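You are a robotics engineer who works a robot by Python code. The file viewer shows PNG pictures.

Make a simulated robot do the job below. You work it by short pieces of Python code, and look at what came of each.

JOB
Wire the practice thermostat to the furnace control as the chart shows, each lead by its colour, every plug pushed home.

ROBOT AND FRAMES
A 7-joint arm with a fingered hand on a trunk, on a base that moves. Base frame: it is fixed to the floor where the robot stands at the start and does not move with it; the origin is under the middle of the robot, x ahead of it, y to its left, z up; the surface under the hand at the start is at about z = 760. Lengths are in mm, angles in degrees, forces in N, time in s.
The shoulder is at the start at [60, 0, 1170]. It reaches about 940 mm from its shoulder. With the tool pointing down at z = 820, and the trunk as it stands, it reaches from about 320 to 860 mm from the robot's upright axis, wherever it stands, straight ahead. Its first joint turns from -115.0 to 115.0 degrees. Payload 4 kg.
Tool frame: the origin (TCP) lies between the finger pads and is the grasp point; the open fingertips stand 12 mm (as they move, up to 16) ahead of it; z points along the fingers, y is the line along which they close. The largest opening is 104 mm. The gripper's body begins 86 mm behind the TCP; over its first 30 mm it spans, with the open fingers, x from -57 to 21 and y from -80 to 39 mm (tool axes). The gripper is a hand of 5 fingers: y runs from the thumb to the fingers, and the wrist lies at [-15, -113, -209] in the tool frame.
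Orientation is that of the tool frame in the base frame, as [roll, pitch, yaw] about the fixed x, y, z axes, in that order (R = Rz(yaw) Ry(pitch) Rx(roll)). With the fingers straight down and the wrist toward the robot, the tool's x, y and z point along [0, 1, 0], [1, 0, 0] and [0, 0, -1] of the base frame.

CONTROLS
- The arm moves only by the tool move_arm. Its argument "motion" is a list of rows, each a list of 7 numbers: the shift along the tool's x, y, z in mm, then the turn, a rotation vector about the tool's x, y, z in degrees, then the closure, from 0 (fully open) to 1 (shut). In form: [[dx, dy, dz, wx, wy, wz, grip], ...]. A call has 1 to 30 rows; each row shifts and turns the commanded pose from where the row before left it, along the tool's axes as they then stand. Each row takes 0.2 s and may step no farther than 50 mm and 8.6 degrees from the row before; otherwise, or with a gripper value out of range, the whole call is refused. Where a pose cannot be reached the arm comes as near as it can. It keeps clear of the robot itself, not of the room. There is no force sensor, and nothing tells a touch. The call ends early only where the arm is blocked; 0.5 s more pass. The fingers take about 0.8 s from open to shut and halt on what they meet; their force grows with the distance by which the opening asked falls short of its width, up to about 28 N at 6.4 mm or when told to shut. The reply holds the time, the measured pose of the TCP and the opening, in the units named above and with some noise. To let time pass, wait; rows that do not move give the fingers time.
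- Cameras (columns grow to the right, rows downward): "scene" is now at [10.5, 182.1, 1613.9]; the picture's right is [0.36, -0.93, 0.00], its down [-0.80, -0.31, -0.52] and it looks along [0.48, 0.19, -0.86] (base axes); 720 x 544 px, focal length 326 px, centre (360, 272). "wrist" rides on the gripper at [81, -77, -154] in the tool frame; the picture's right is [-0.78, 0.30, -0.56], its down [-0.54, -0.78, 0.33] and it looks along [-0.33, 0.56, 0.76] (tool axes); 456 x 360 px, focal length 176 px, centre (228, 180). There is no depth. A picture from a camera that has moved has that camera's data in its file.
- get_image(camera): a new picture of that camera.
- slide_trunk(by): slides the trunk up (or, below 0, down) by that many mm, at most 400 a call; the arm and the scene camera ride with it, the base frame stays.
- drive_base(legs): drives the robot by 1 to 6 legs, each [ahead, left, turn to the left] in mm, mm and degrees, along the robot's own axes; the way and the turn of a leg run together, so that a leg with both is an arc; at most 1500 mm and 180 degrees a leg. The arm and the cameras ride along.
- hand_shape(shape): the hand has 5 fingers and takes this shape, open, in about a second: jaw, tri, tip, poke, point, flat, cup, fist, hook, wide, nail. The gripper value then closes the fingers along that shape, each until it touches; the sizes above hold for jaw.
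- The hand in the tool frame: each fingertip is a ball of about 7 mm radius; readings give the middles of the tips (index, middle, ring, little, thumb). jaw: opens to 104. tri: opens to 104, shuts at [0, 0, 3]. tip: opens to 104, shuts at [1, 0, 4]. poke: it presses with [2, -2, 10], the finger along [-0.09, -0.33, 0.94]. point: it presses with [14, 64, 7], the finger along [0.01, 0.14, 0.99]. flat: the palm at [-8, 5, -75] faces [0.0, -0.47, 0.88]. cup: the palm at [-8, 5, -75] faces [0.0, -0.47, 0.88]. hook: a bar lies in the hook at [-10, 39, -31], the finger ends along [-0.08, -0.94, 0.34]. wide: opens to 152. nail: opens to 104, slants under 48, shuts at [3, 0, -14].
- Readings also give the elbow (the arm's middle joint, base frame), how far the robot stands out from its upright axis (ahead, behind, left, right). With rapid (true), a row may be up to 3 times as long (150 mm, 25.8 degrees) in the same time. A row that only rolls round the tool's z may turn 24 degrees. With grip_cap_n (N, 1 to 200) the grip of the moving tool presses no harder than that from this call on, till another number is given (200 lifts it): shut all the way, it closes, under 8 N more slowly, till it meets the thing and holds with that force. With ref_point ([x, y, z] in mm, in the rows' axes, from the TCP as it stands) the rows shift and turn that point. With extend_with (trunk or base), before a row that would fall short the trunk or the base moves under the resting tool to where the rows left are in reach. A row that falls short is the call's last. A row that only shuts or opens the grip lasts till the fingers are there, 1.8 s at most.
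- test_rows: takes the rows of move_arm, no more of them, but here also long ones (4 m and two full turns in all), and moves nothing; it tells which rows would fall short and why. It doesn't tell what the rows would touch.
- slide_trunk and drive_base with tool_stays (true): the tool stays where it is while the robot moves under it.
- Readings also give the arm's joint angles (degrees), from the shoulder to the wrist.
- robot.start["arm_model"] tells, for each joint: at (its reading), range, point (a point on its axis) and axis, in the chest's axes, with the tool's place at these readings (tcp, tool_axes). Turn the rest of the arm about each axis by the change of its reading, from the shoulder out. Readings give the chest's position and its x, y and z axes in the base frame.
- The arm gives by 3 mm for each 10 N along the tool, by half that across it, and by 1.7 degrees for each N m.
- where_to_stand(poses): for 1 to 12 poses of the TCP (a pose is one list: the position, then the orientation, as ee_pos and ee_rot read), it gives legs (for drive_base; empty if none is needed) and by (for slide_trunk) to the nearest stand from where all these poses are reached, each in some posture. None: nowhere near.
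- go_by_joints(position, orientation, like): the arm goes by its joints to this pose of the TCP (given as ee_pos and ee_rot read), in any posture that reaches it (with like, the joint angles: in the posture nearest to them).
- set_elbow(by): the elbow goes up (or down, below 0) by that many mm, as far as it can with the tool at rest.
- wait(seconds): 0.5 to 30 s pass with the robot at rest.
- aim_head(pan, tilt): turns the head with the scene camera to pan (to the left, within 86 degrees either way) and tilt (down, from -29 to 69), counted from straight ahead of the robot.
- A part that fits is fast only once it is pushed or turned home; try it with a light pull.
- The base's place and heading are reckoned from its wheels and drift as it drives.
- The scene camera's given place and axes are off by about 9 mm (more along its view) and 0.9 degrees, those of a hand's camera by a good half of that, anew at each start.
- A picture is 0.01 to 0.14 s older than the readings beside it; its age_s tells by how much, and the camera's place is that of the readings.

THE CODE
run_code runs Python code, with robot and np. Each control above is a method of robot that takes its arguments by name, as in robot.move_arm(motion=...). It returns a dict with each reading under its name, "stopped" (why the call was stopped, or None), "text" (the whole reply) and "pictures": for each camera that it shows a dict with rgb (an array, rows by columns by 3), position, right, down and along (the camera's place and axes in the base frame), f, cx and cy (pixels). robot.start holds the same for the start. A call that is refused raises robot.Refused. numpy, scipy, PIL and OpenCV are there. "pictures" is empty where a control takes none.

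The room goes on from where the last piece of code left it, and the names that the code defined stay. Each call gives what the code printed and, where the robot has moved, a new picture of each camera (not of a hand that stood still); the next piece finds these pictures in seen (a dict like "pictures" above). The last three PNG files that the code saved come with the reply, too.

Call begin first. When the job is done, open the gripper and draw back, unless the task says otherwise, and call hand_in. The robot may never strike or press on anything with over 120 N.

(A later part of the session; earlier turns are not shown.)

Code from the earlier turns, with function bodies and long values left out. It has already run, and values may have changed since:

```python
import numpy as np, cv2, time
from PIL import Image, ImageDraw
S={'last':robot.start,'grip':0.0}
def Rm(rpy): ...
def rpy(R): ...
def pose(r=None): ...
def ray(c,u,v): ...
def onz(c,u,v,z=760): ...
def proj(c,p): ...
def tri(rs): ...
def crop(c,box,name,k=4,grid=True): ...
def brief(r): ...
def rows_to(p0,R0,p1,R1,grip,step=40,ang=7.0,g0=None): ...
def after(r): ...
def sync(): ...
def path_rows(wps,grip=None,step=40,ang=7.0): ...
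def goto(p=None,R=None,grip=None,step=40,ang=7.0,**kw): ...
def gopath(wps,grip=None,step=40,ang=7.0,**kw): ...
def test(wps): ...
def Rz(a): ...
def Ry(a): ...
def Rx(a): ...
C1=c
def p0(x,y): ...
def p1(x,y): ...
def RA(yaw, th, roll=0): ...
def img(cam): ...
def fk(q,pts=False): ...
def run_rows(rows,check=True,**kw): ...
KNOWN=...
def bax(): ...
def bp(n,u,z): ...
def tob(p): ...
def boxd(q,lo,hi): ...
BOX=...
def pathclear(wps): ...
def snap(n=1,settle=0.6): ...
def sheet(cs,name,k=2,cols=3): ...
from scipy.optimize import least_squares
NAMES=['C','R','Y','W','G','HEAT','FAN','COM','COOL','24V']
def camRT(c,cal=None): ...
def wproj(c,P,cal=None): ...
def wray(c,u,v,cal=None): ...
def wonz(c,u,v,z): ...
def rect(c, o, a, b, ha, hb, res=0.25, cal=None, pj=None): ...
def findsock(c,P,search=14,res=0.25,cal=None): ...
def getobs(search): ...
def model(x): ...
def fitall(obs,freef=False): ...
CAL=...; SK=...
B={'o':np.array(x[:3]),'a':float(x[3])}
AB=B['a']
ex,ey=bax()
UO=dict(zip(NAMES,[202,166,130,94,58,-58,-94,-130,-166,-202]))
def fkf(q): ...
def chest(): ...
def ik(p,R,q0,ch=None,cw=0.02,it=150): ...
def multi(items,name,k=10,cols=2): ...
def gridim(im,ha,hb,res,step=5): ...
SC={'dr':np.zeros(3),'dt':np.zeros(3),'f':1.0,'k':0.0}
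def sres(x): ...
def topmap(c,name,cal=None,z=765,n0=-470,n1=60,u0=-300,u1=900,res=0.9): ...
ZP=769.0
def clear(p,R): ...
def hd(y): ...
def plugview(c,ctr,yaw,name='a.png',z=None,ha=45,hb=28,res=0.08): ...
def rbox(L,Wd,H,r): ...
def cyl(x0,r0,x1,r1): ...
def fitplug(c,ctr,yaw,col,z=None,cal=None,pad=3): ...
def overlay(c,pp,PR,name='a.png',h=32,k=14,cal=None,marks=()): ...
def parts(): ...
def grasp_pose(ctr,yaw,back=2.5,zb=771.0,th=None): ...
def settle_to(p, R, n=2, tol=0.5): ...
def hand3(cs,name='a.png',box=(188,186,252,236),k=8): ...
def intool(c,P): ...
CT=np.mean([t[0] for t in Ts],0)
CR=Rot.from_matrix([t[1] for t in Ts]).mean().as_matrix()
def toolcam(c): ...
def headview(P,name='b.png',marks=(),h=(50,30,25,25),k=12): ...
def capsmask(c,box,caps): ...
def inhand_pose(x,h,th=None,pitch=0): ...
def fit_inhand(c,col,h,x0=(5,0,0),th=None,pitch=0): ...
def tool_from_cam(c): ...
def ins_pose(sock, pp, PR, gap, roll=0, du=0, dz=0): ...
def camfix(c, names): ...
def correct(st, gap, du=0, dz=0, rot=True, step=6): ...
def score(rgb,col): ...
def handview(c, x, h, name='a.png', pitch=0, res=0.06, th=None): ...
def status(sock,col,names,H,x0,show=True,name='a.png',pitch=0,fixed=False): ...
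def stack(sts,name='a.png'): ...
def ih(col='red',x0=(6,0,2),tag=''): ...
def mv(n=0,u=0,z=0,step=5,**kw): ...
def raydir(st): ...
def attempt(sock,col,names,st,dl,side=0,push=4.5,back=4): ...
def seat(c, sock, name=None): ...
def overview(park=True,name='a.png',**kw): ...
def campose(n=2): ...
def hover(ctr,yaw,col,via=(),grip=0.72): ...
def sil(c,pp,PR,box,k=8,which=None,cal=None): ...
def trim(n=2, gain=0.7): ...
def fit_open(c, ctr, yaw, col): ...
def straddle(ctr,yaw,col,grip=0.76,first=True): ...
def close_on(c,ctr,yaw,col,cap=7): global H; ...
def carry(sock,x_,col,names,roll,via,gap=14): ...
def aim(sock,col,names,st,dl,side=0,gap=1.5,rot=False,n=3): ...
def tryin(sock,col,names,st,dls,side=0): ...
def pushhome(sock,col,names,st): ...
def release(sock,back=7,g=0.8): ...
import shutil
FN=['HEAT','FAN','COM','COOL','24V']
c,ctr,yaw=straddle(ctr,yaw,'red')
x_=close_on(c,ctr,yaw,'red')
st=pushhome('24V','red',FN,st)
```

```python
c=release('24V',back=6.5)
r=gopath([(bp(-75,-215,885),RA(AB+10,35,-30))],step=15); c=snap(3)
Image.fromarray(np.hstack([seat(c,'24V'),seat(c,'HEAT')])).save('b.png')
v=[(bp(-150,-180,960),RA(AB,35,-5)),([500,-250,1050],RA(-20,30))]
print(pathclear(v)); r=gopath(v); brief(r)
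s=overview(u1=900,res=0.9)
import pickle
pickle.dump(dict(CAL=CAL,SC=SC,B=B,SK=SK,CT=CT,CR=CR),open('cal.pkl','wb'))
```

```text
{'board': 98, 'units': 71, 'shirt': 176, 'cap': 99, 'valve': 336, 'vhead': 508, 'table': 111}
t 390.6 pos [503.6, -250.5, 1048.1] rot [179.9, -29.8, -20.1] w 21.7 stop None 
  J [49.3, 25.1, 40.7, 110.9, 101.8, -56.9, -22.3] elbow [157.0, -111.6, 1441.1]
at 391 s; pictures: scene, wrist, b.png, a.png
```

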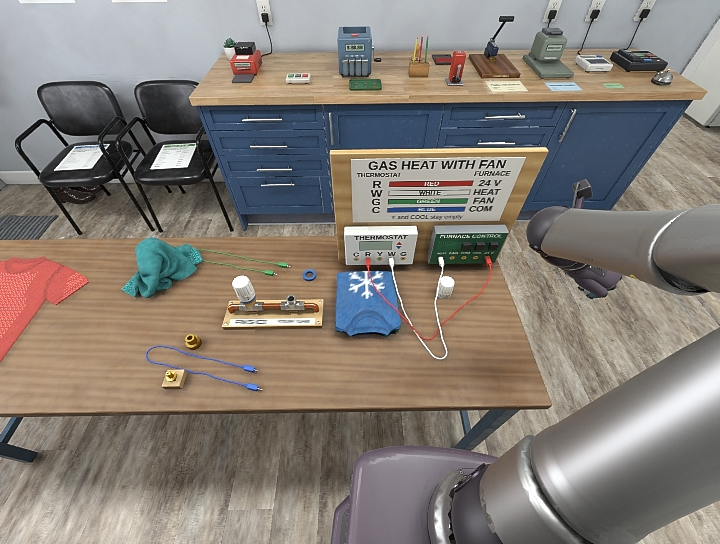

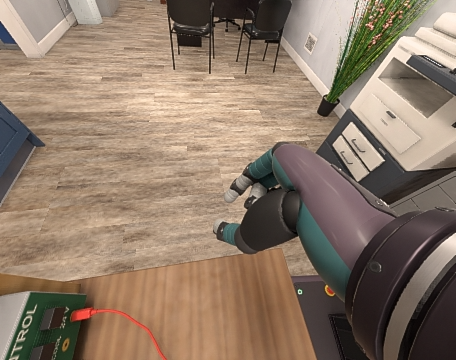

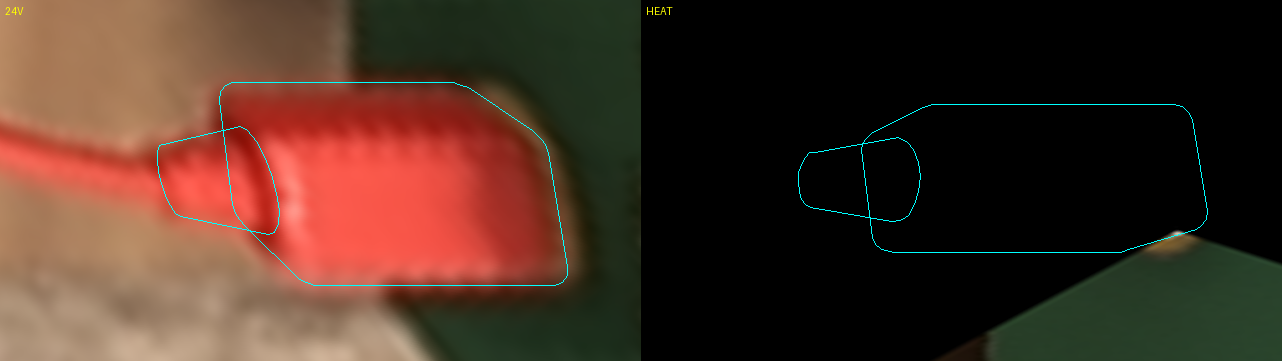

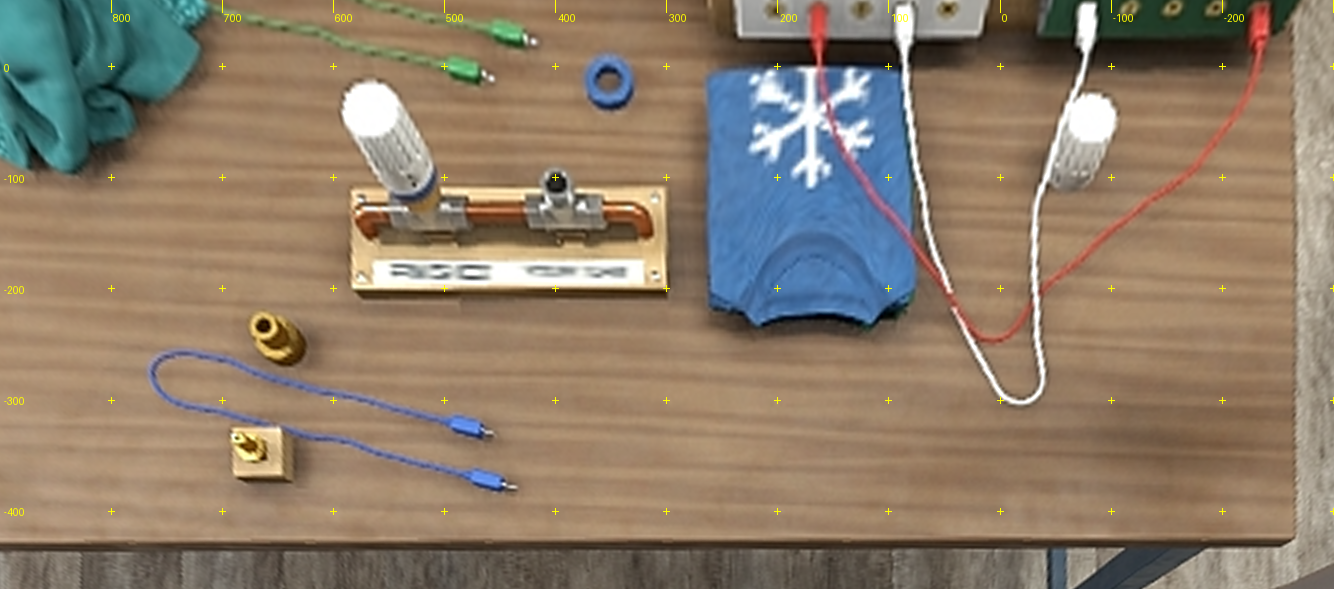

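```python
r=goto([480,-50,1150],RA(30,15)); brief(r)
r=after(robot.drive_base(legs=[[-30,300,0]])); print(r['text']); sync()
r=after(robot.aim_head(pan=25,tilt=50))
```

```text
t 393.5 pos [481.9, -52.6, 1150.4] rot [-179.8, -15.0, 30.1] w 21.7 stop None 
  J [52.3, -6.0, 50.8, 114.5, 149.9, -41.9, -97.7] elbow [39.0, 31.7, 1472.2]
time_s: 396.0
ee_pos: [450.4, 257.5, 1150.5]
ee_rot: [-179.8, -15.0, 30.1]
width: 21.7
shape: tip
fingertips: [[-0.5, 18.1, 3.9], [-8.4, -4.3, -46.9], [-25.3, -6.9, -55.9], [-35.9, -8.6, -62.0], [0.1, -19.4, 2.5]]
joint angles: [52.3, -6.0, 50.8, 114.5, 149.9, -41.9, -97.8]
elbow: [6.4, 338.6, 1474.8]
trunk travel left (down, up): [-705.0, 285.0]
robot x, y, heading: [-28.6, 313.4, -0.0]
stands out: [507.0, 276.0, 276.0, 276.0]
chest position: [-29.9, 312.2, 1123.9]
chest axes: [[1.0, -0.0014, -0.0006], [0.0014, 1.0, -0.0009], [0.0006, 0.0009, 1.0]]
head pan, tilt: [5.1, 50.0]
at 397 s; pictures: scene, wrist
```

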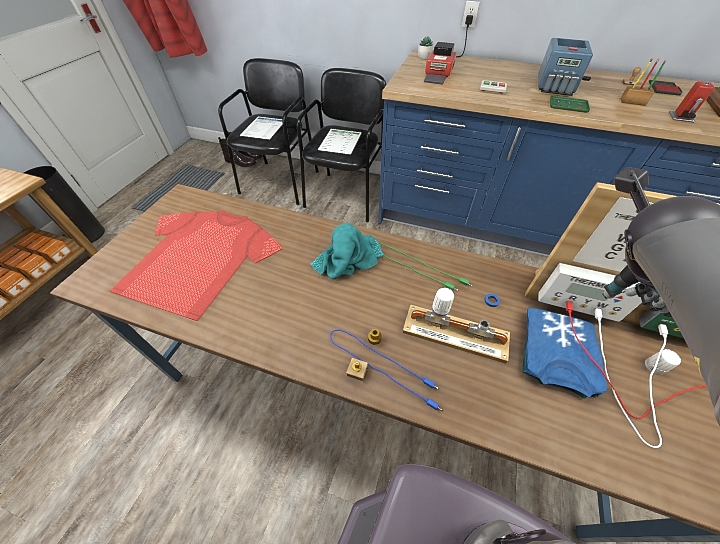

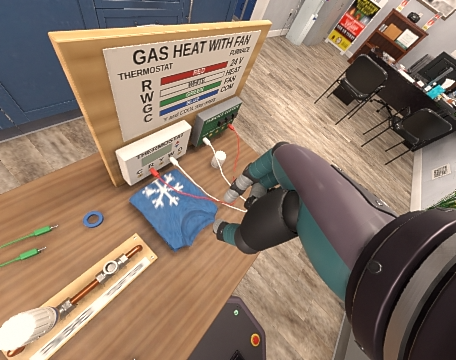

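```python
tp,tR=np.array([520,250,1080.]),RA(30,30,-10)
q,e,m=ik(tp,tR,[0,30,0,100,80,-40,0]); print(q,e,m)
r=after(robot.go_by_joints(position=list(tp),orientation=list(rpy(tR)),like=[float(a) for a in q])); brief(r); S['cmd']=(tp,tR); trim()
views=[(bp(-110,130,915),RA(45,30,-20)),(bp(-100,20,915),RA(50,30,-25)),(bp(-100,-40,915),RA(AB,40,-10)),(bp(-100,-140,915),RA(40,30,-25)),(bp(-100,100,915),RA(AB,40,0))]
pc=pathclear(views); print(pc); t=test(views)['text'].split('\n')[0]; print(t); assert t.startswith('every')
V2=[]
for v in views:
    r=goto(*v); V2.append(snap(3))
brief(r)
ims=[rect(c,bp(0,0,828),-ey,[0,0,-1],245,30,0.45) for c in V2]
im=Image.fromarray(np.vstack(ims)); d=ImageDraw.Draw(im)
for i in range(len(V2)):
    for u in UO.values():
        X=(245-u)/0.45;Y=i*ims[0].shape[0]+33.5/0.45; d.line([X-8,Y,X+8,Y],fill=(255,0,255)); d.line([X,Y-8,X,Y+8],fill=(255,0,255))
im.save('a.png')
```

```text
[  1.81  10.01   2.69 122.7   83.22 -25.79 -26.38] 3.5115513016941935e-13 28.011408350281314
t 399.7 pos [520.3, 248.9, 1079.8] rot [168.3, -29.6, 35.8] w 21.7 stop None 
  J [3.8, 10.0, 4.7, 122.9, 82.4, -26.1, -25.7] elbow [90.1, 304.2, 1467.1]
{'board': 104, 'units': 77, 'shirt': 95, 'cap': 78, 'valve': 158, 'vhead': 282, 'table': 132}
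every row is in reach
t 412.1 pos [612.2, 129.5, 915.7] rot [179.8, -39.8, 7.0] w 21.7 stop None 
  J [12.9, 46.1, 2.2, 103.0, 57.7, -30.6, 19.6] elbow [273.6, 255.9, 1367.2]
at 413 s; pictures: scene, wrist, a.png
```

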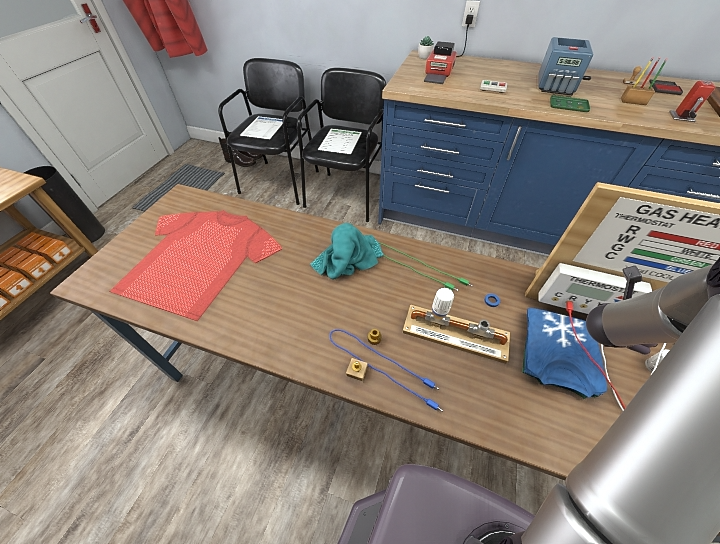

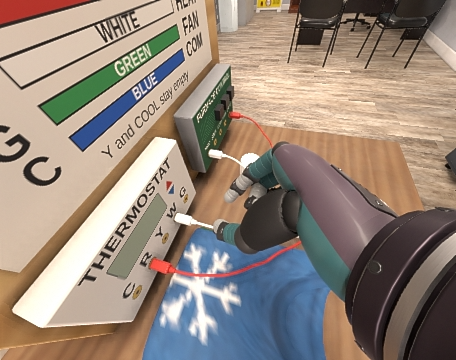

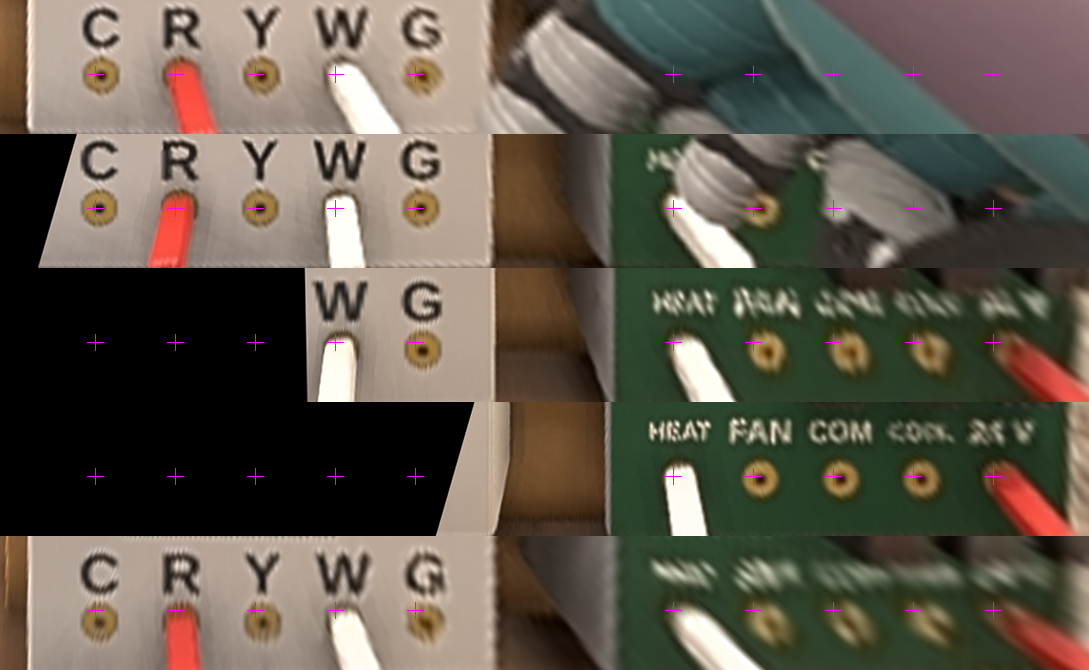

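```python
vis2={0:['C','Y','G'],1:['C','Y','G'],2:['G','FAN','COM','COOL'],3:['FAN','COM','COOL'],4:['C','Y','G','FAN','COM','COOL']}
def relocate(Vs,vis2):
    global SK,B,AB,ex,ey
    for sr in (9,4):
        ob=[(i,NAMES.index(n))+findsock(Vs[i],SK[n],sr)[:2] for i,ns in vis2.items() for n in ns]; ob=[o for o in ob if o[3]>0.7]
        def res(y):
            Ps=model(np.r_[y[:4],0,36.0,57.9]); return np.r_[np.ravel([wproj(Vs[i],Ps[j]+y[4+3*i:7+3*i])-uv for i,j,uv,sc in ob])/0.2,y[4:]/0.6]
        s=least_squares(res,np.r_[B['o'],B['a'],np.zeros(3*len(Vs))]); y=s.x
        B={'o':y[:3].copy(),'a':float(y[3])}; AB=B['a']; ex,ey=bax(); SK=dict(zip(NAMES,model(np.r_[y[:4],0,36.0,57.9])))
        print(len(ob),y[:4],np.sqrt(np.mean(s.fun**2)))
relocate(V2,vis2)
v=[(bp(-160,300,1020),RA(50,20)),(bp(-60,520,1000),RA(AB+85,10))]
print(pathclear(v),test(v)['text'].split('\n')[0])
r=gopath(v); brief(r); c=snap(3); GC=c
topmap(c,'a.png',cal=CAL,n0=-150,n1=200,u0=280,u1=1000,res=0.55);
```

```text
19 [720.3   38.01 825.22   6.57] 0.5480339939663438
19 [720.16  38.06 825.42   6.59] 0.5554716026744
{'board': 117, 'units': 90, 'shirt': 109, 'cap': 154, 'valve': 146, 'vhead': 113, 'table': 147} every row is in reach
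t 416.6 pos [598.7, 548.0, 1000.0] rot [-179.7, -9.8, 91.5] w 21.7 stop None 
  J [0.1, 39.7, 31.7, 89.3, 122.6, -26.3, -113.5] elbow [250.0, 311.0, 1391.4]
at 417 s; pictures: scene, wrist, a.png
```

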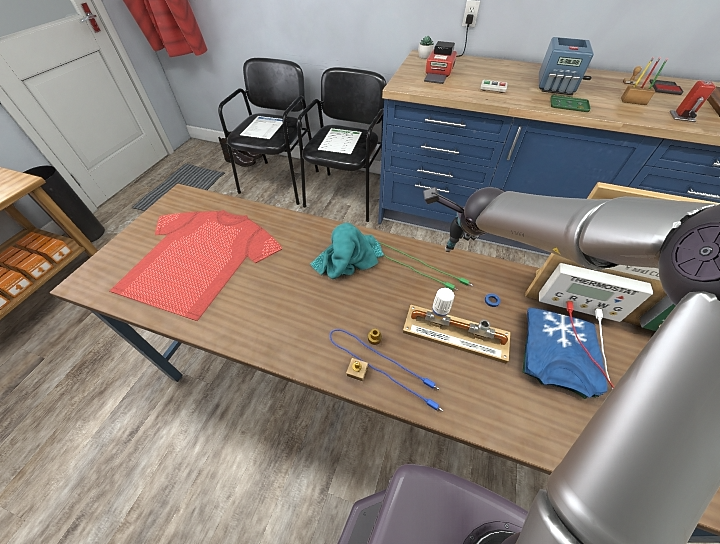

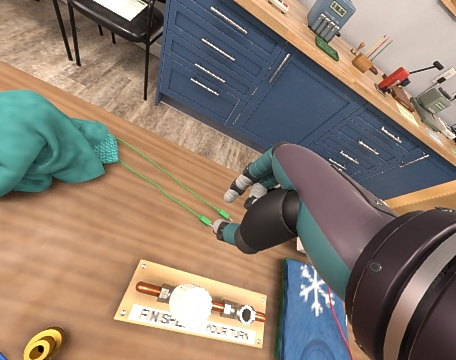

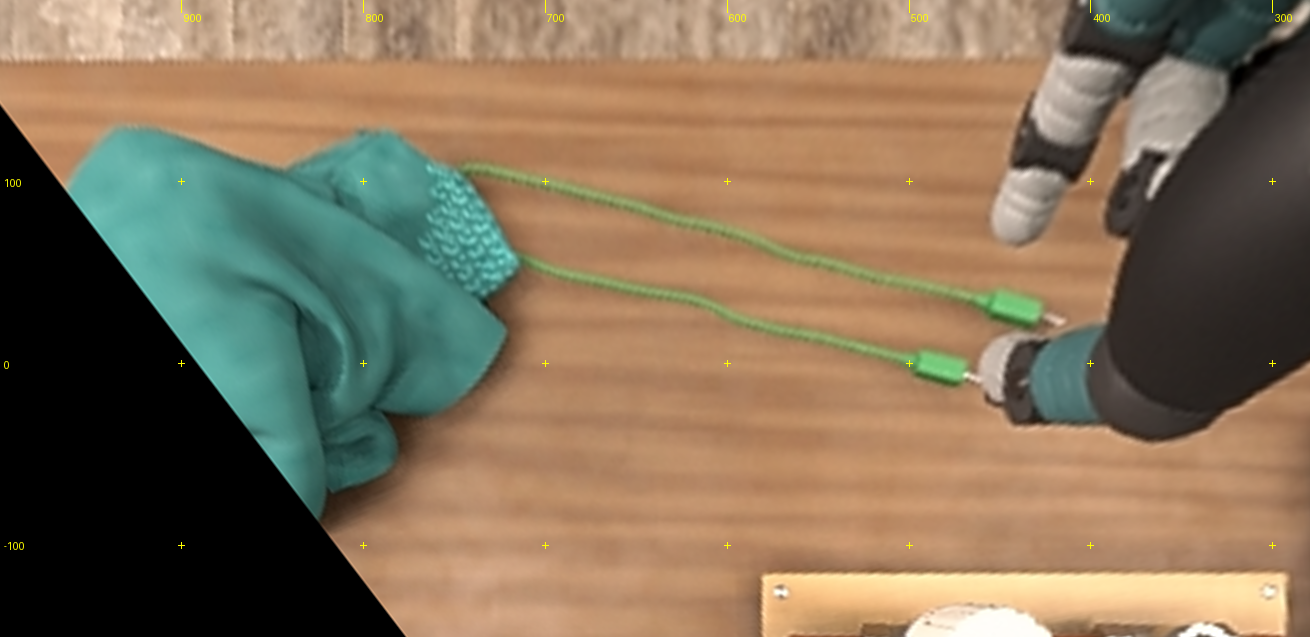

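```python
vh,e=tri([wray(GC,190,304),wray(C1,120,334.5,SC)]); print('valve head top',tob(vh),e)
BOX['vhead']=([-175,492,755],[-120,547,max(880,vh[2]+3)]); BOX['cloth']=([-100,715,755],[130,1000,880])
ctr=bp(31,442,ZP); yaw=AB-104
def rev_pose(ctr,yaw,th=12): return grasp_pose(ctr,yaw+180,back=0,th=th,zb=771.5)
gp,gR=rev_pose(ctr,yaw); hp=gp+[0,0,28]+hd(yaw)*30+hd(yaw-90)*10
v=[(hp+[0,0,90],gR),(hp,gR)]; print(pathclear(v),clear(gp,gR),test(v+[(gp,gR)])['text'].split('\n')[0])
r=gopath(v,grip=0.74,step=25); brief(r); trim(); c=snap(3)
ctr,yaw,sc=fitplug(c,ctr,yaw,'green'); print(tob(ctr),yaw,sc); overlay(c,ctr,Rz(yaw),k=9);
```

```text
valve head top [-151.91  501.39  907.22] [4.133383268790819, 4.133383268790814]
{'board': 58, 'units': 90, 'shirt': 99, 'cap': 386, 'valve': 70, 'vhead': 66, 'cloth': 219, 'table': 28} {'board': 84, 'units': 117, 'shirt': 122, 'cap': 412, 'valve': 63, 'vhead': 52, 'cloth': 188, 'table': 0} every row is in reach
t 419.9 pos [684.8, 452.7, 802.7] rot [-179.7, -11.9, 82.7] w 26.3 stop None 
  J [-7.4, 65.0, 4.9, 74.7, 114.5, -4.5, -96.9] elbow [340.9, 351.9, 1270.4]
[ 28.75 443.97 769.  ] -98.00495751857231 0.9316993257039258
at 421 s; pictures: scene, wrist, a.png
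```

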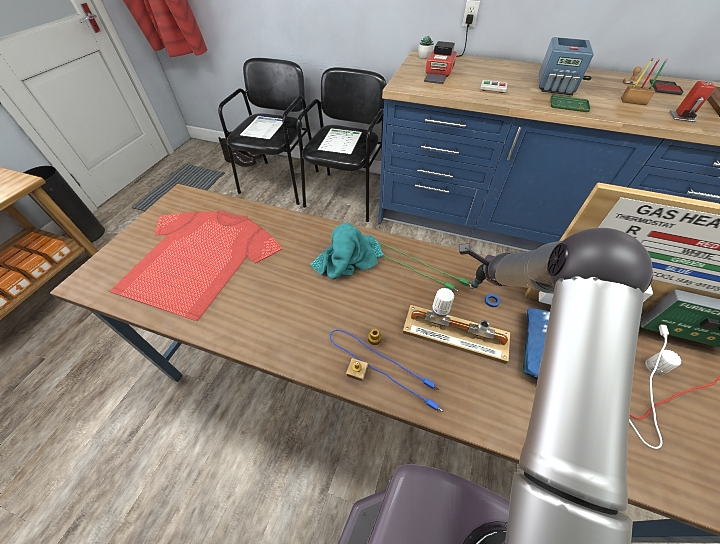

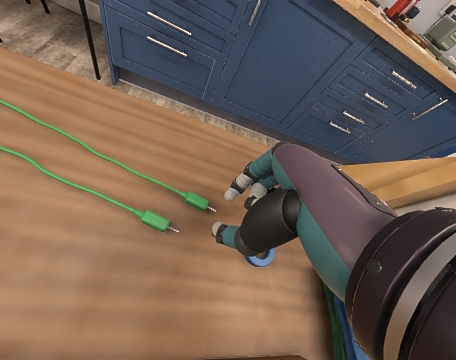

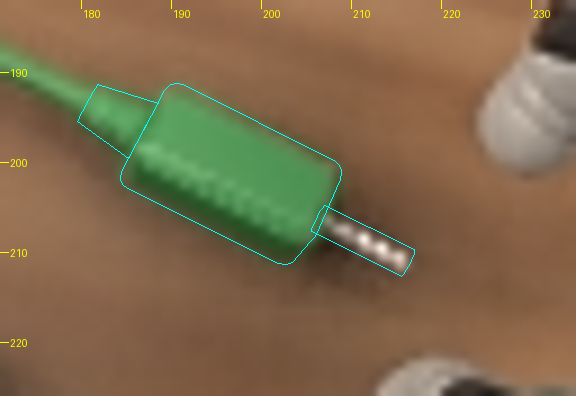

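```python
gp,gR=rev_pose(ctr,yaw)
r=gopath([(gp+[0,0,25],gR),(gp+[0,0,6],gR)],grip=0.77,step=12); trim()
r=goto(gp,gR,step=3); r=run_rows([[0,0,0,0,0,0,1.0]],grip_cap_n=10); c=snap(2,0.6); brief(S['last'])
r=goto(gp+[0,0,25],step=6); c2=snap(2); print(S['last']['width']); hand3([c,c2],'b.png')
assert S['last']['width']>5
v=[(bp(5,400,830),gR),(bp(-60,345,885),gR)]; print(pathclear(v))
r=gopath(v,step=10); brief(r)
r=after(robot.aim_head(pan=20,tilt=48)); s=img('scene'); topmap(s,'a.png',n0=-250,n1=200,u0=200,u1=1050,res=0.8);
```

```text
t 426.4 pos [697.3, 481.8, 775.2] rot [-179.9, -12.0, 82.0] w 10.5 stop None 
  J [-11.1, 70.7, 3.7, 68.1, 113.5, -6.3, -92.6] elbow [352.7, 373.8, 1239.7]
10.5
{'board': 37, 'units': 45, 'shirt': 88, 'cap': 325, 'valve': 54, 'vhead': 67, 'cloth': 208, 'table': 32}
t 432.5 pos [619.3, 372.9, 883.4] rot [-180.0, -12.0, 81.9] w 10.5 stop None 
  J [-1.7, 46.9, 1.0, 95.4, 107.6, 2.7, -92.6] elbow [282.8, 317.2, 1364.2]
at 434 s; pictures: scene, wrist, b.png, a.png
```

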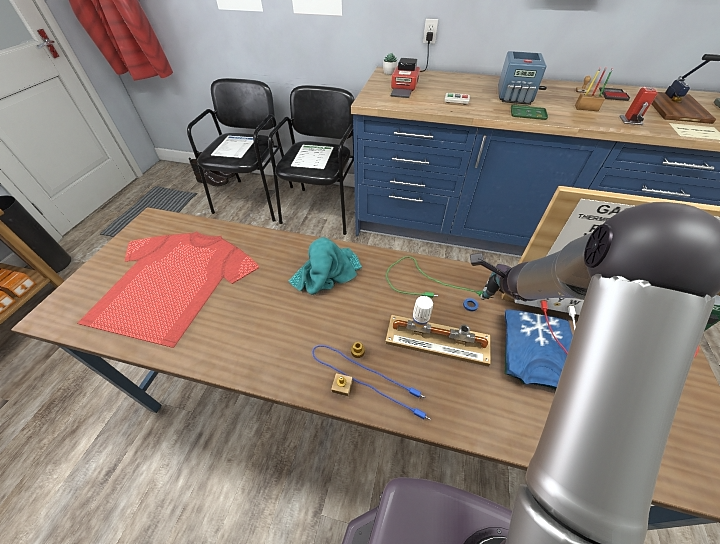

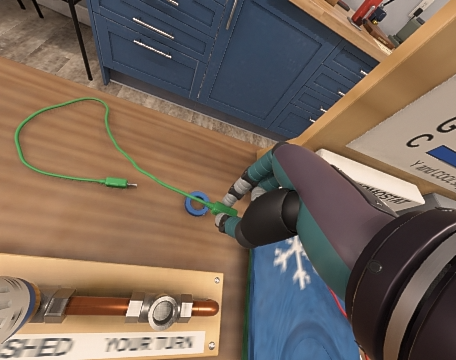

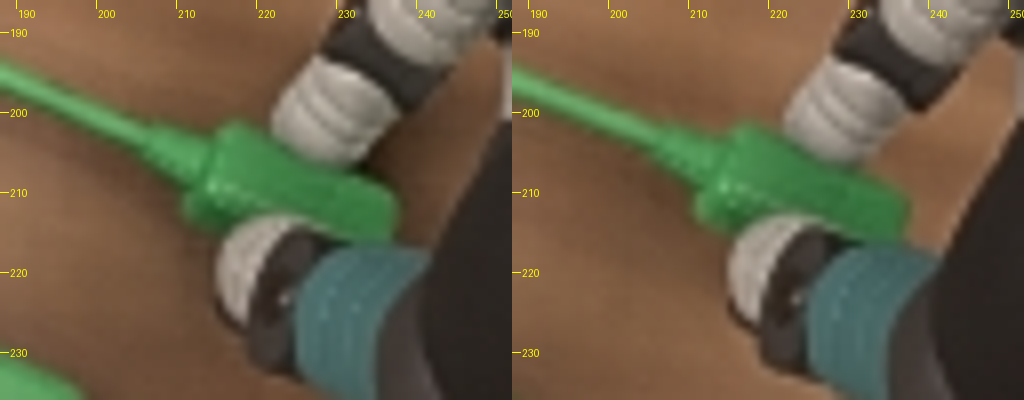

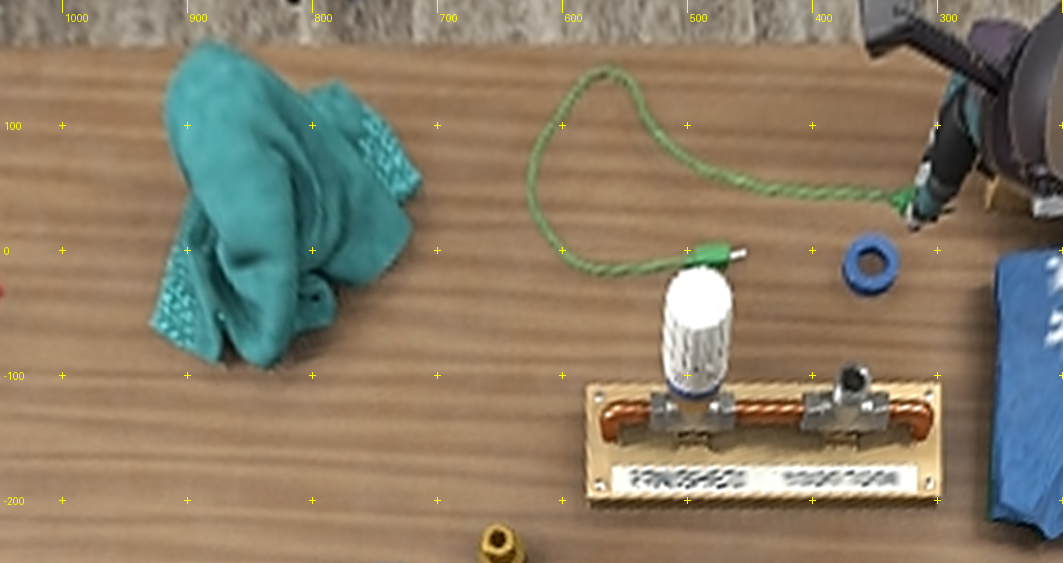

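```python
r=gopath([(bp(-20,420,1000),gR),(bp(0,460,1080),gR)],step=20); brief(r)
r=after(robot.slide_trunk(by=270)); brief(r); sync(); gR=S['cmd'][1]
v=[(bp(-10,460,1480),gR),(bp(-30,440,1570),gR)]; t=test(v)['text']; print(t); assert t.startswith('every')
r=gopath(v,step=12); brief(r); r=after(robot.wait(seconds=2))
r=after(robot.aim_head(pan=5,tilt=55))
```

```text
t 436.8 pos [665.9, 494.3, 1077.7] rot [-179.9, -11.9, 82.0] w 10.5 stop None 
  J [9.4, 42.2, 41.4, 75.0, 127.7, -39.6, -121.1] elbow [259.9, 271.8, 1385.6]
t 440.8 pos [665.7, 494.6, 1347.8] rot [-179.9, -11.9, 82.0] w 10.5 stop None 
  J [9.2, 42.0, 41.0, 74.9, 128.3, -39.5, -121.4] elbow [259.1, 272.7, 1656.5]
every row is in reach
fingertips at the last pose, as now bent (base frame): [[650.0, 471.0, 1566.0], [634.0, 451.0, 1626.0], [629.0, 433.0, 1628.0], [625.0, 421.0, 1631.0], [627.0, 473.0, 1567.0]]
t 445.9 pos [639.1, 471.0, 1570.1] rot [-179.9, -12.0, 82.0] w 10.5 stop None 
  J [12.7, 33.3, 52.9, 52.7, 139.4, -67.9, -138.8] elbow [216.5, 269.8, 1683.6]
at 449 s; pictures: scene, wrist
```

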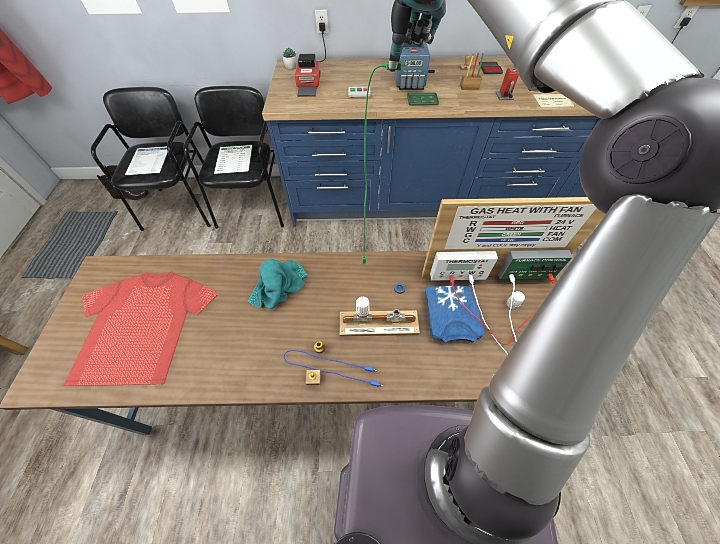

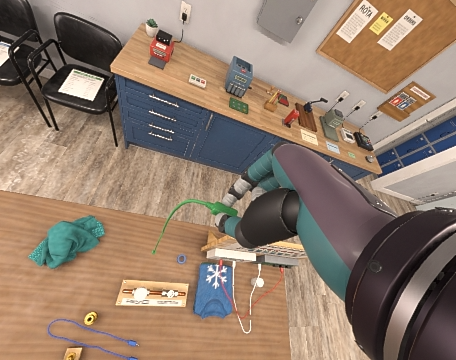

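```python
s=img('scene'); c=snap(1)
lo,e=tri([wray(c,154,254),wray(s,364,264,SC)]); print(tob(lo),e,tob(lo)-tob(S['cmd'][0]))
v=[(bp(-30,290,1580),gR),(bp(-200,290,1580),gR),(bp(-335,285,1560),gR),(bp(-335,285,1470),gR)]
t=test(v)['text']; print(t)
```

```text
[-23.   490.62 940.64] [0.7264133482016548, 0.7264133482017642] [   7.     50.62 -629.36]
every row is in reach
fingertips at the last pose, as now bent (base frame): [[365.0, 282.0, 1464.0], [349.0, 262.0, 1524.0], [344.0, 245.0, 1526.0], [340.0, 232.0, 1528.0], [342.0, 284.0, 1465.0]]
at 450 s; pictures: scene, wrist
```

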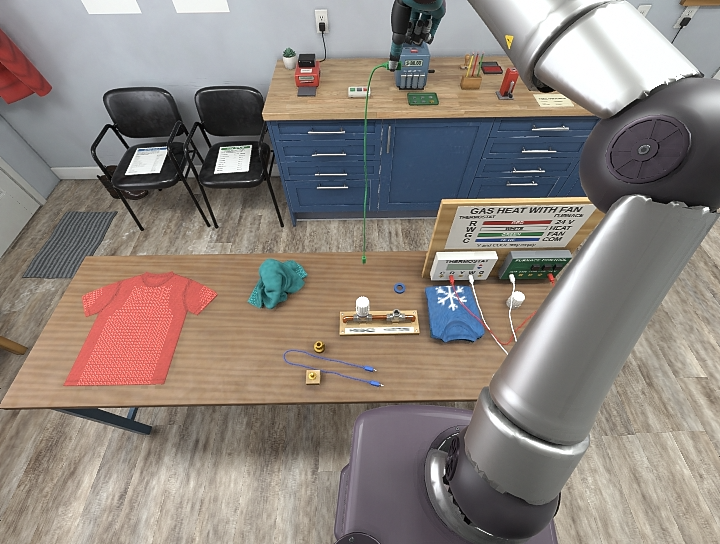

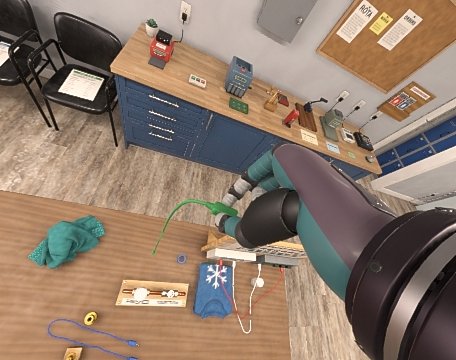

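```python
v=[(bp(-160,380,1580),gR),(bp(-290,375,1570),gR),(bp(-290,375,1420),gR)]
t=test(v)['text']; print(t.split('\n')[0]); assert t.startswith('every')
r=gopath(v,step=9); brief(r); r=after(robot.wait(seconds=3))
r=after(robot.aim_head(pan=-5,tilt=62))
s=img('scene'); c=snap(1); u=wproj(s,bp(-283,426,800),SC); print(u,wproj(c,bp(-283,426,790)))
```

```text
every row is in reach
t 461.6 pos [388.0, 376.3, 1418.6] rot [-179.9, -12.0, 82.0] w 10.4 stop None 
  J [91.3, 39.6, 125.2, 123.8, 120.0, -54.3, -111.6] elbow [22.6, 85.0, 1664.4]
[360.62 305.42] [153.59 254.5 ]
at 466 s; pictures: scene, wrist
```

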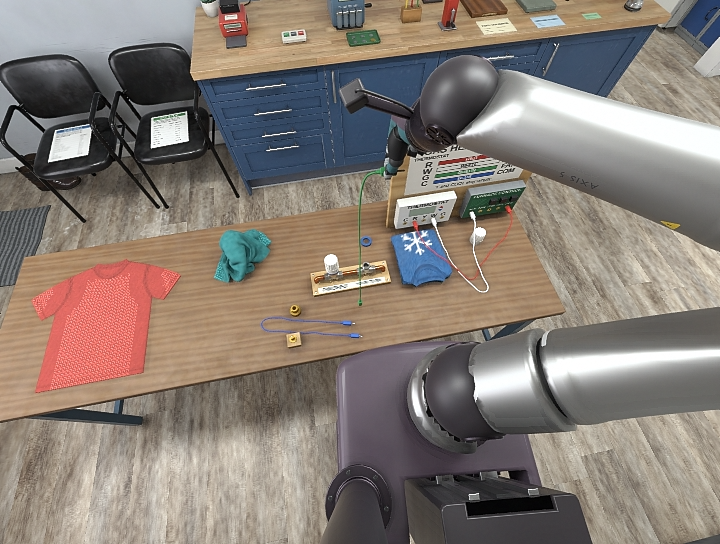

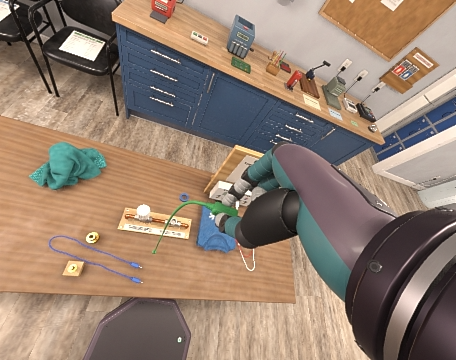

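```python
v=[(bp(-290,375,1393),gR),(bp(-343,240,1247),gR),(bp(-360,100,1106),gR)]
t=test(v)['text']; print(t.split('\n')[0]); assert t.startswith('every')
r=gopath(v,step=12); brief(r)
r=after(robot.slide_trunk(by=-250,tool_stays=True)); brief(r); print([l for l in r['text'].split('\n') if l.split(':')[0] not in KNOWN]); trim()
gR2=RA(100,12)
v=[(bp(-357,-20,986),gR),(bp(-335,-120,883),RA(92,12)),(bp(-312,-185,805),gR2),(bp(-310,-192,775.5),gR2)]
print(test(v)['text'],pathclear(v))
```

```text
every row is in reach
t 476.0 pos [349.7, 96.6, 1104.0] rot [-180.0, -12.1, 82.0] w 11.6 stop None 
  J [99.4, 65.4, 54.4, 122.5, 75.0, -10.1, -136.2] elbow [-23.9, -3.8, 1539.0]
t 477.0 pos [351.8, 97.1, 1105.1] rot [-180.0, -12.0, 82.0] w 11.6 stop None 
  J [97.8, 60.0, 53.0, 123.3, 82.4, -6.5, -139.7] elbow [-11.4, 11.2, 1552.0]
['out of reach, approached as far as the arm can: row 1']
would fall short: row 3, 4 (row 3: the arm is stretched; short by 45.0 mm and 4.0 degrees; the last pose is in reach with the trunk moved by -150.0 mm; with extend_with the robot looks for a place from which the rows are in reach)
fingertips at the last pose, as now bent (base frame): [[445.0, -184.0, 771.0], [436.0, -208.0, 830.0], [437.0, -226.0, 833.0], [437.0, -239.0, 835.0], [423.0, -190.0, 772.0]] {'board': 280, 'units': 253, 'shirt': 210, 'cap': 175, 'valve': 351, 'vhead': 466, 'cloth': 697, 'table': 1}
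at 478 s; pictures: scene, wrist
```

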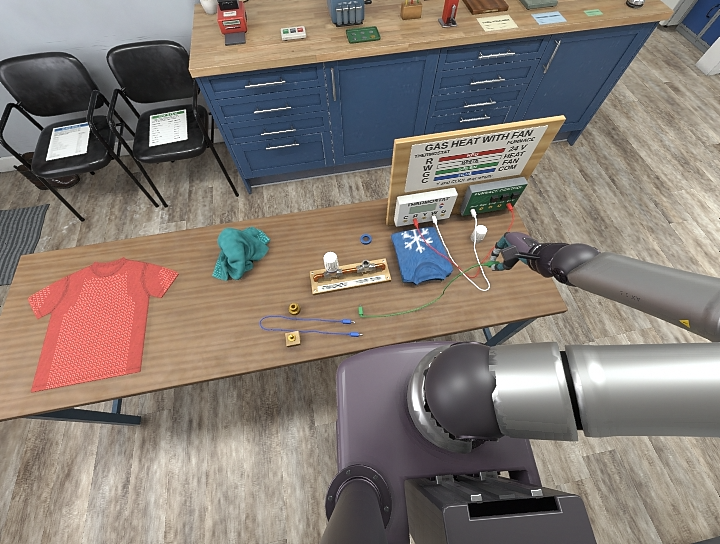

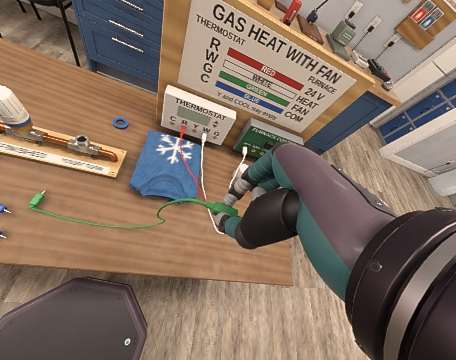

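```python
for (n_,u_,dz) in [(-359,45,-58),(-357,-15,-60),(-347,-68,-52),(-335,-120,-53)]:
    goto(bp(n_,u_,S['cmd'][0][2]),step=15)
    r=after(robot.slide_trunk(by=dz)); sync()
brief(r); trim()
v=[(bp(-312,-185,808),gR2),(bp(-310,-192,783),gR2)]
t=test(v)['text']; print(t.split('\n')[0],pathclear(v)); assert t.startswith('every')
r=gopath(v,step=12,ang=4); brief(r); trim(); c=snap(2); hand3([c],'b.png',box=(150,160,260,250),k=6)
```

```text
NOTE ['out of reach, approached as far as the arm can: row 3 (row 3: joint 1, 7 at its end (1 is at the shoulder); short by 13.0 mm and 0.0 degrees)']
SHORT/STOPPED None err [-4.45 35.53  0.5 ] 0.3120443006831408
Traceback (most recent call last):
  File "code81", line 3, in <module>
    goto(bp(n_,u_,S['cmd'][0][2]),step=15)
    ~~~~^^^^^^^^^^^^^^^^^^^^^^^^^^^^^^^^^^
  File "code3", line 34, in goto
    return run_rows(path_rows([(p,R)],grip,step,ang),**kw)
  File "code12", line 16, in run_rows
    raise RuntimeError('move did not complete')
RuntimeError: move did not complete
at 482 s; pictures: scene, wrist
```

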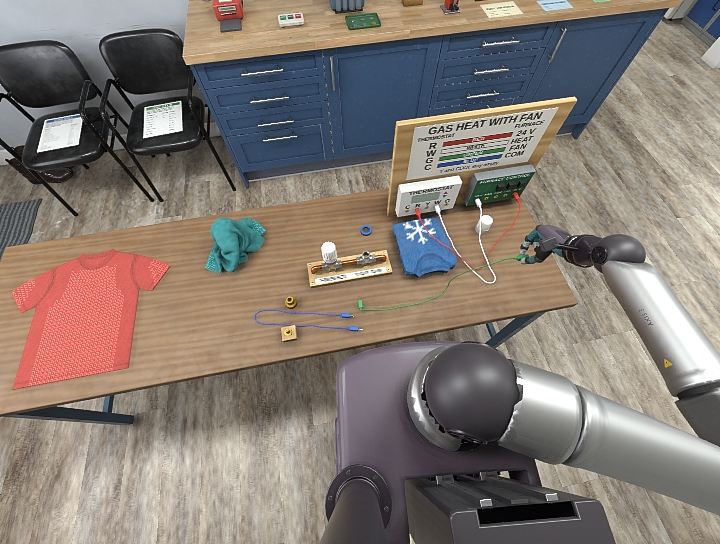

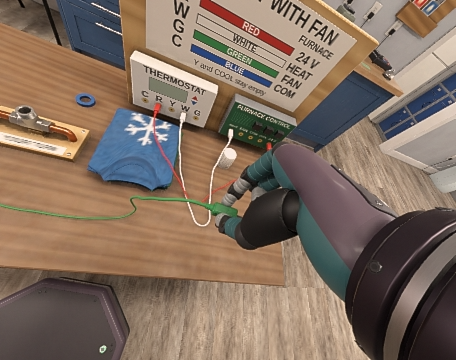

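```python
brief(S['last'])
r=after(robot.set_elbow(by=90)); brief(r); print([l for l in r['text'].split('\n') if l.split(':')[0] not in KNOWN], r['chest position'], tob(r['ee_pos']))
p,R=pose()
for q0 in ([60,40,0,110,0,20,-50],[50,40,0,110,-60,30,0]):
    for P_,R_ in [(p,R),(bp(-335,-120,883),R),(bp(-310,-192,776),R)]:
        q,e,m=ik(P_,R_,q0); print(q.round(),round(e,1),round(m))
```

```text
t 481.7 pos [362.8, 17.7, 1046.0] rot [-179.9, -12.2, 81.7] w 12.1 stop None 
  J [112.2, 92.9, 79.3, 110.1, 91.5, -43.0, -172.9] elbow [-102.5, -13.0, 1299.9]
t 482.7 pos [362.7, 19.1, 1045.1] rot [-179.9, -12.2, 81.7] w 10.1 stop None 
  J [112.1, 93.0, 78.3, 109.9, 91.2, -42.1, -173.1] elbow [-101.3, -11.7, 1306.2]
['out of reach, approached as far as the arm can: row 1'] [-31.1, 309.2, 1326.3] [-357.27   22.21 1045.1 ]
[ 86.  54.  35. 110.  43.  13. -95.] 0.0 26
[ 76.  84.  25.  67.  30.  27. -90.] 0.0 36
[ 61. 120.  36.   2.  10.  56. -75.] 50.2 0
[ 91.  57.  42. 110.  16.  11. -71.] 0.0 21
[ 82.  87.  35.  67.   9.  25. -76.] 0.0 30
[ 61. 120.  60.   2. -13.  56. -76.] 45.3 0
at 483 s; pictures: scene, wrist
```

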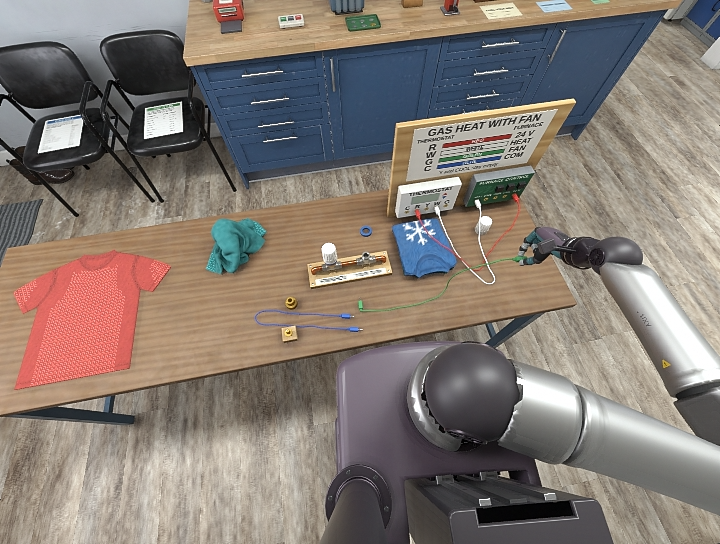

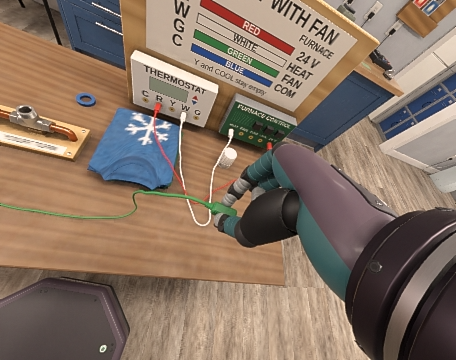

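```python
def jdev(q1):
    q0=np.array(S['last']['joint angles']); cp,cR=chest(); out=[]
    for s_ in np.linspace(0,1,7):
        pp_,RR,_,_=fkf(q0+(q1-q0)*s_); out.append(tob(cp+cR@pp_))
    return np.array(out).round()
q1,e,m=ik(p,R,[60,40,0,110,0,20,-50],cw=0.0); print(q1.round(),e,m); print(jdev(q1))
q2,e,m=ik(p,R,[86,54,35,110,43,13,-95],cw=0.0); print(q2.round(),e,m); print(jdev(q2))
```

```text
[ 91.  57.  42. 110.  15.  11. -71.] 1.9979350620008255e-13 20.873701811960572
[[-359.   21. 1046.]
 [-346.   -5. 1036.]
 [-333.  -20. 1037.]
 [-322.  -22. 1042.]
 [-319.  -12. 1046.]
 [-330.    6. 1046.]
 [-357.   22. 1045.]]
[ 86.  54.  35. 110.  43.  13. -95.] 2.674061032455815e-13 26.29576666027974
[[-359.   21. 1046.]
 [-347.   10. 1030.]
 [-337.    2. 1023.]
 [-331.    0. 1022.]
 [-331.    4. 1026.]
 [-340.   12. 1034.]
 [-357.   22. 1045.]]
at 483 s; pictures: none, as the robot has not moved
```

```python
r=after(robot.go_by_joints(position=list(p),orientation=list(rpy(R)),like=[float(a) for a in q2])); brief(r); sync(); gR=RA(82,12)
for (n_,u_,dz) in [(-357,-15,-60),(-347,-68,-52),(-335,-120,-53)]:
    goto(bp(n_,u_,S['cmd'][0][2]),gR,step=15)
    r=after(robot.slide_trunk(by=dz)); sync()
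brief(r); trim()
gR2=RA(95,12)
v=[(bp(-312,-185,808),gR2),(bp(-310,-192,783),gR2)]
t=test(v)['text']; print(t.split('\n')[0],pathclear(v)); assert t.startswith('every')
r=gopath(v,step=12,ang=4); brief(r); trim(); c=snap(2); hand3([c],'b.png',box=(150,160,260,250),k=6)
```

```text
Traceback (most recent call last):
  File "code84", line 2, in <module>
    r=after(robot.go_by_joints(position=list(p),orientation=list(rpy(R)),like=[float(a) for a in q2])); brief(r); sync(); gR=RA(82,12)
            ~~~~~~~~~~~~~~~~~~^^^^^^^^^^^^^^^^^^^^^^^^^^^^^^^^^^^^^^^^^^^^^^^^^^^^^^^^^^^^^^^^^^^^^^^
Refused: it found no way there; nothing moved
at 483 s; pictures: scene, wrist
```

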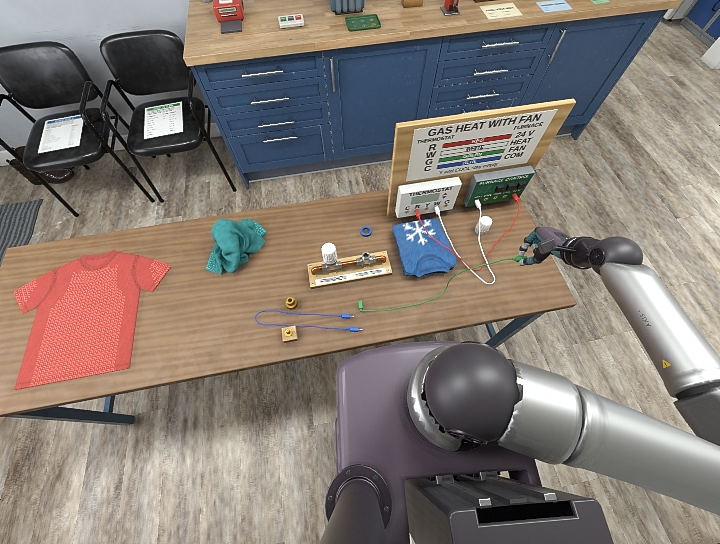

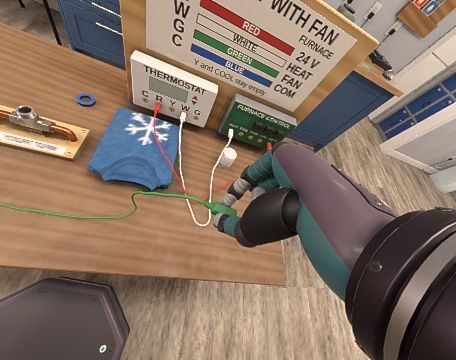

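```python
sync(); v=[(bp(-345,30,1045),RA(58,12))]; print(test(v)['text'])
r=gopath(v,ang=4); brief(r)
r=after(robot.set_elbow(by=120)); brief(r); print([l for l in r['text'].split('\n') if l.split(':')[0] not in KNOWN])
```

```text
every row is in reach
fingertips at the last pose, as now bent (base frame): [[384.0, 24.0, 1043.0], [361.0, 12.0, 1102.0], [349.0, -2.0, 1104.0], [341.0, -12.0, 1107.0], [364.0, 36.0, 1043.0]]
t 485.1 pos [373.4, 28.0, 1045.9] rot [179.8, -12.0, 57.7] w 10.3 stop None 
  J [109.9, 91.1, 75.1, 119.0, 57.5, -44.6, -121.4] elbow [-89.6, -16.5, 1323.3]
t 486.4 pos [373.3, 28.4, 1045.9] rot [179.9, -12.0, 57.6] w 10.3 stop None 
  J [102.6, 71.8, 62.3, 119.2, 54.7, -27.7, -102.5] elbow [-40.3, -15.0, 1436.3]
[]
at 487 s; pictures: scene, wrist
```

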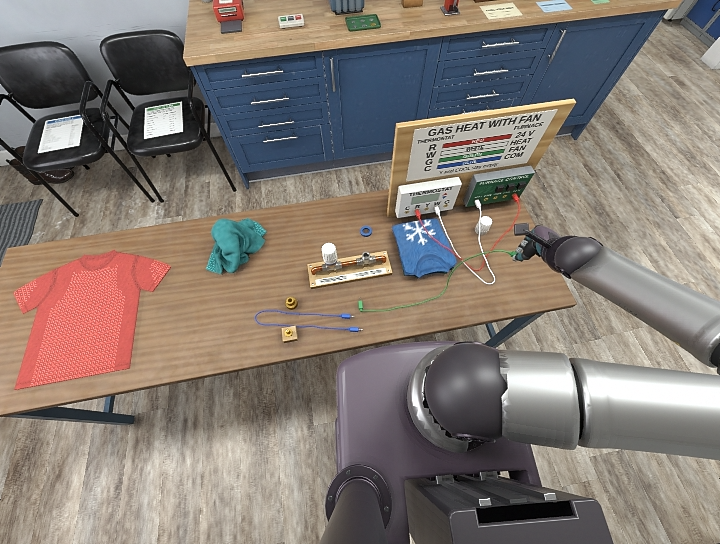

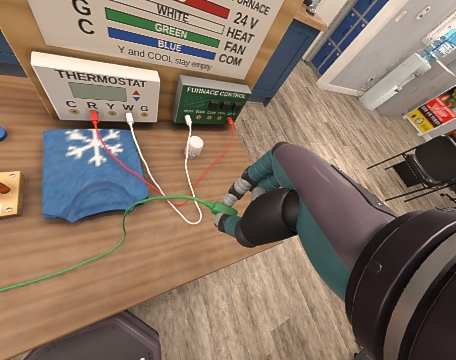

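```python
r=after(robot.set_elbow(by=130)); brief(r); trim()
gR=RA(65,12)
for (n_,u_,dz) in [(-355,-15,-60),(-347,-68,-52),(-335,-120,-53)]:
    goto(bp(n_,u_,S['cmd'][0][2]),gR,step=15)
    r=after(robot.slide_trunk(by=dz)); sync()
brief(r); trim()
gR2=RA(90,12)
v=[(bp(-314,-180,808),gR2),(bp(-312,-187,783),gR2)]
t=test(v)['text']; print(t.split('\n')[0],pathclear(v)); assert t.startswith('every')
r=gopath(v,step=12,ang=4); brief(r); trim(); c=snap(2); hand3([c],'b.png',box=(150,160,260,250),k=6)
```

```text
t 488.9 pos [373.7, 28.4, 1045.6] rot [179.9, -11.9, 57.6] w 10.7 stop None 
  J [74.0, 47.2, 26.1, 119.1, -28.1, -14.4, 4.7] elbow [99.3, 63.7, 1560.3]
t 497.1 pos [403.0, -118.3, 879.1] rot [179.9, -12.1, 65.1] w 10.6 stop None 
  J [96.5, 73.9, 56.7, 87.8, -52.6, 21.5, -4.1] elbow [-7.6, -24.0, 1259.5]
every row is in reach {'board': 283, 'units': 256, 'shirt': 227, 'cap': 179, 'valve': 412, 'vhead': 562, 'cloth': 798, 'table': 8}
t 500.9 pos [430.3, -184.8, 782.8] rot [180.0, -11.9, 89.5] w 10.7 stop None 
  J [85.3, 99.7, 72.9, 46.3, -46.3, 52.4, -53.2] elbow [58.0, -33.9, 1100.4]
at 502 s; pictures: scene, wrist, b.png
```

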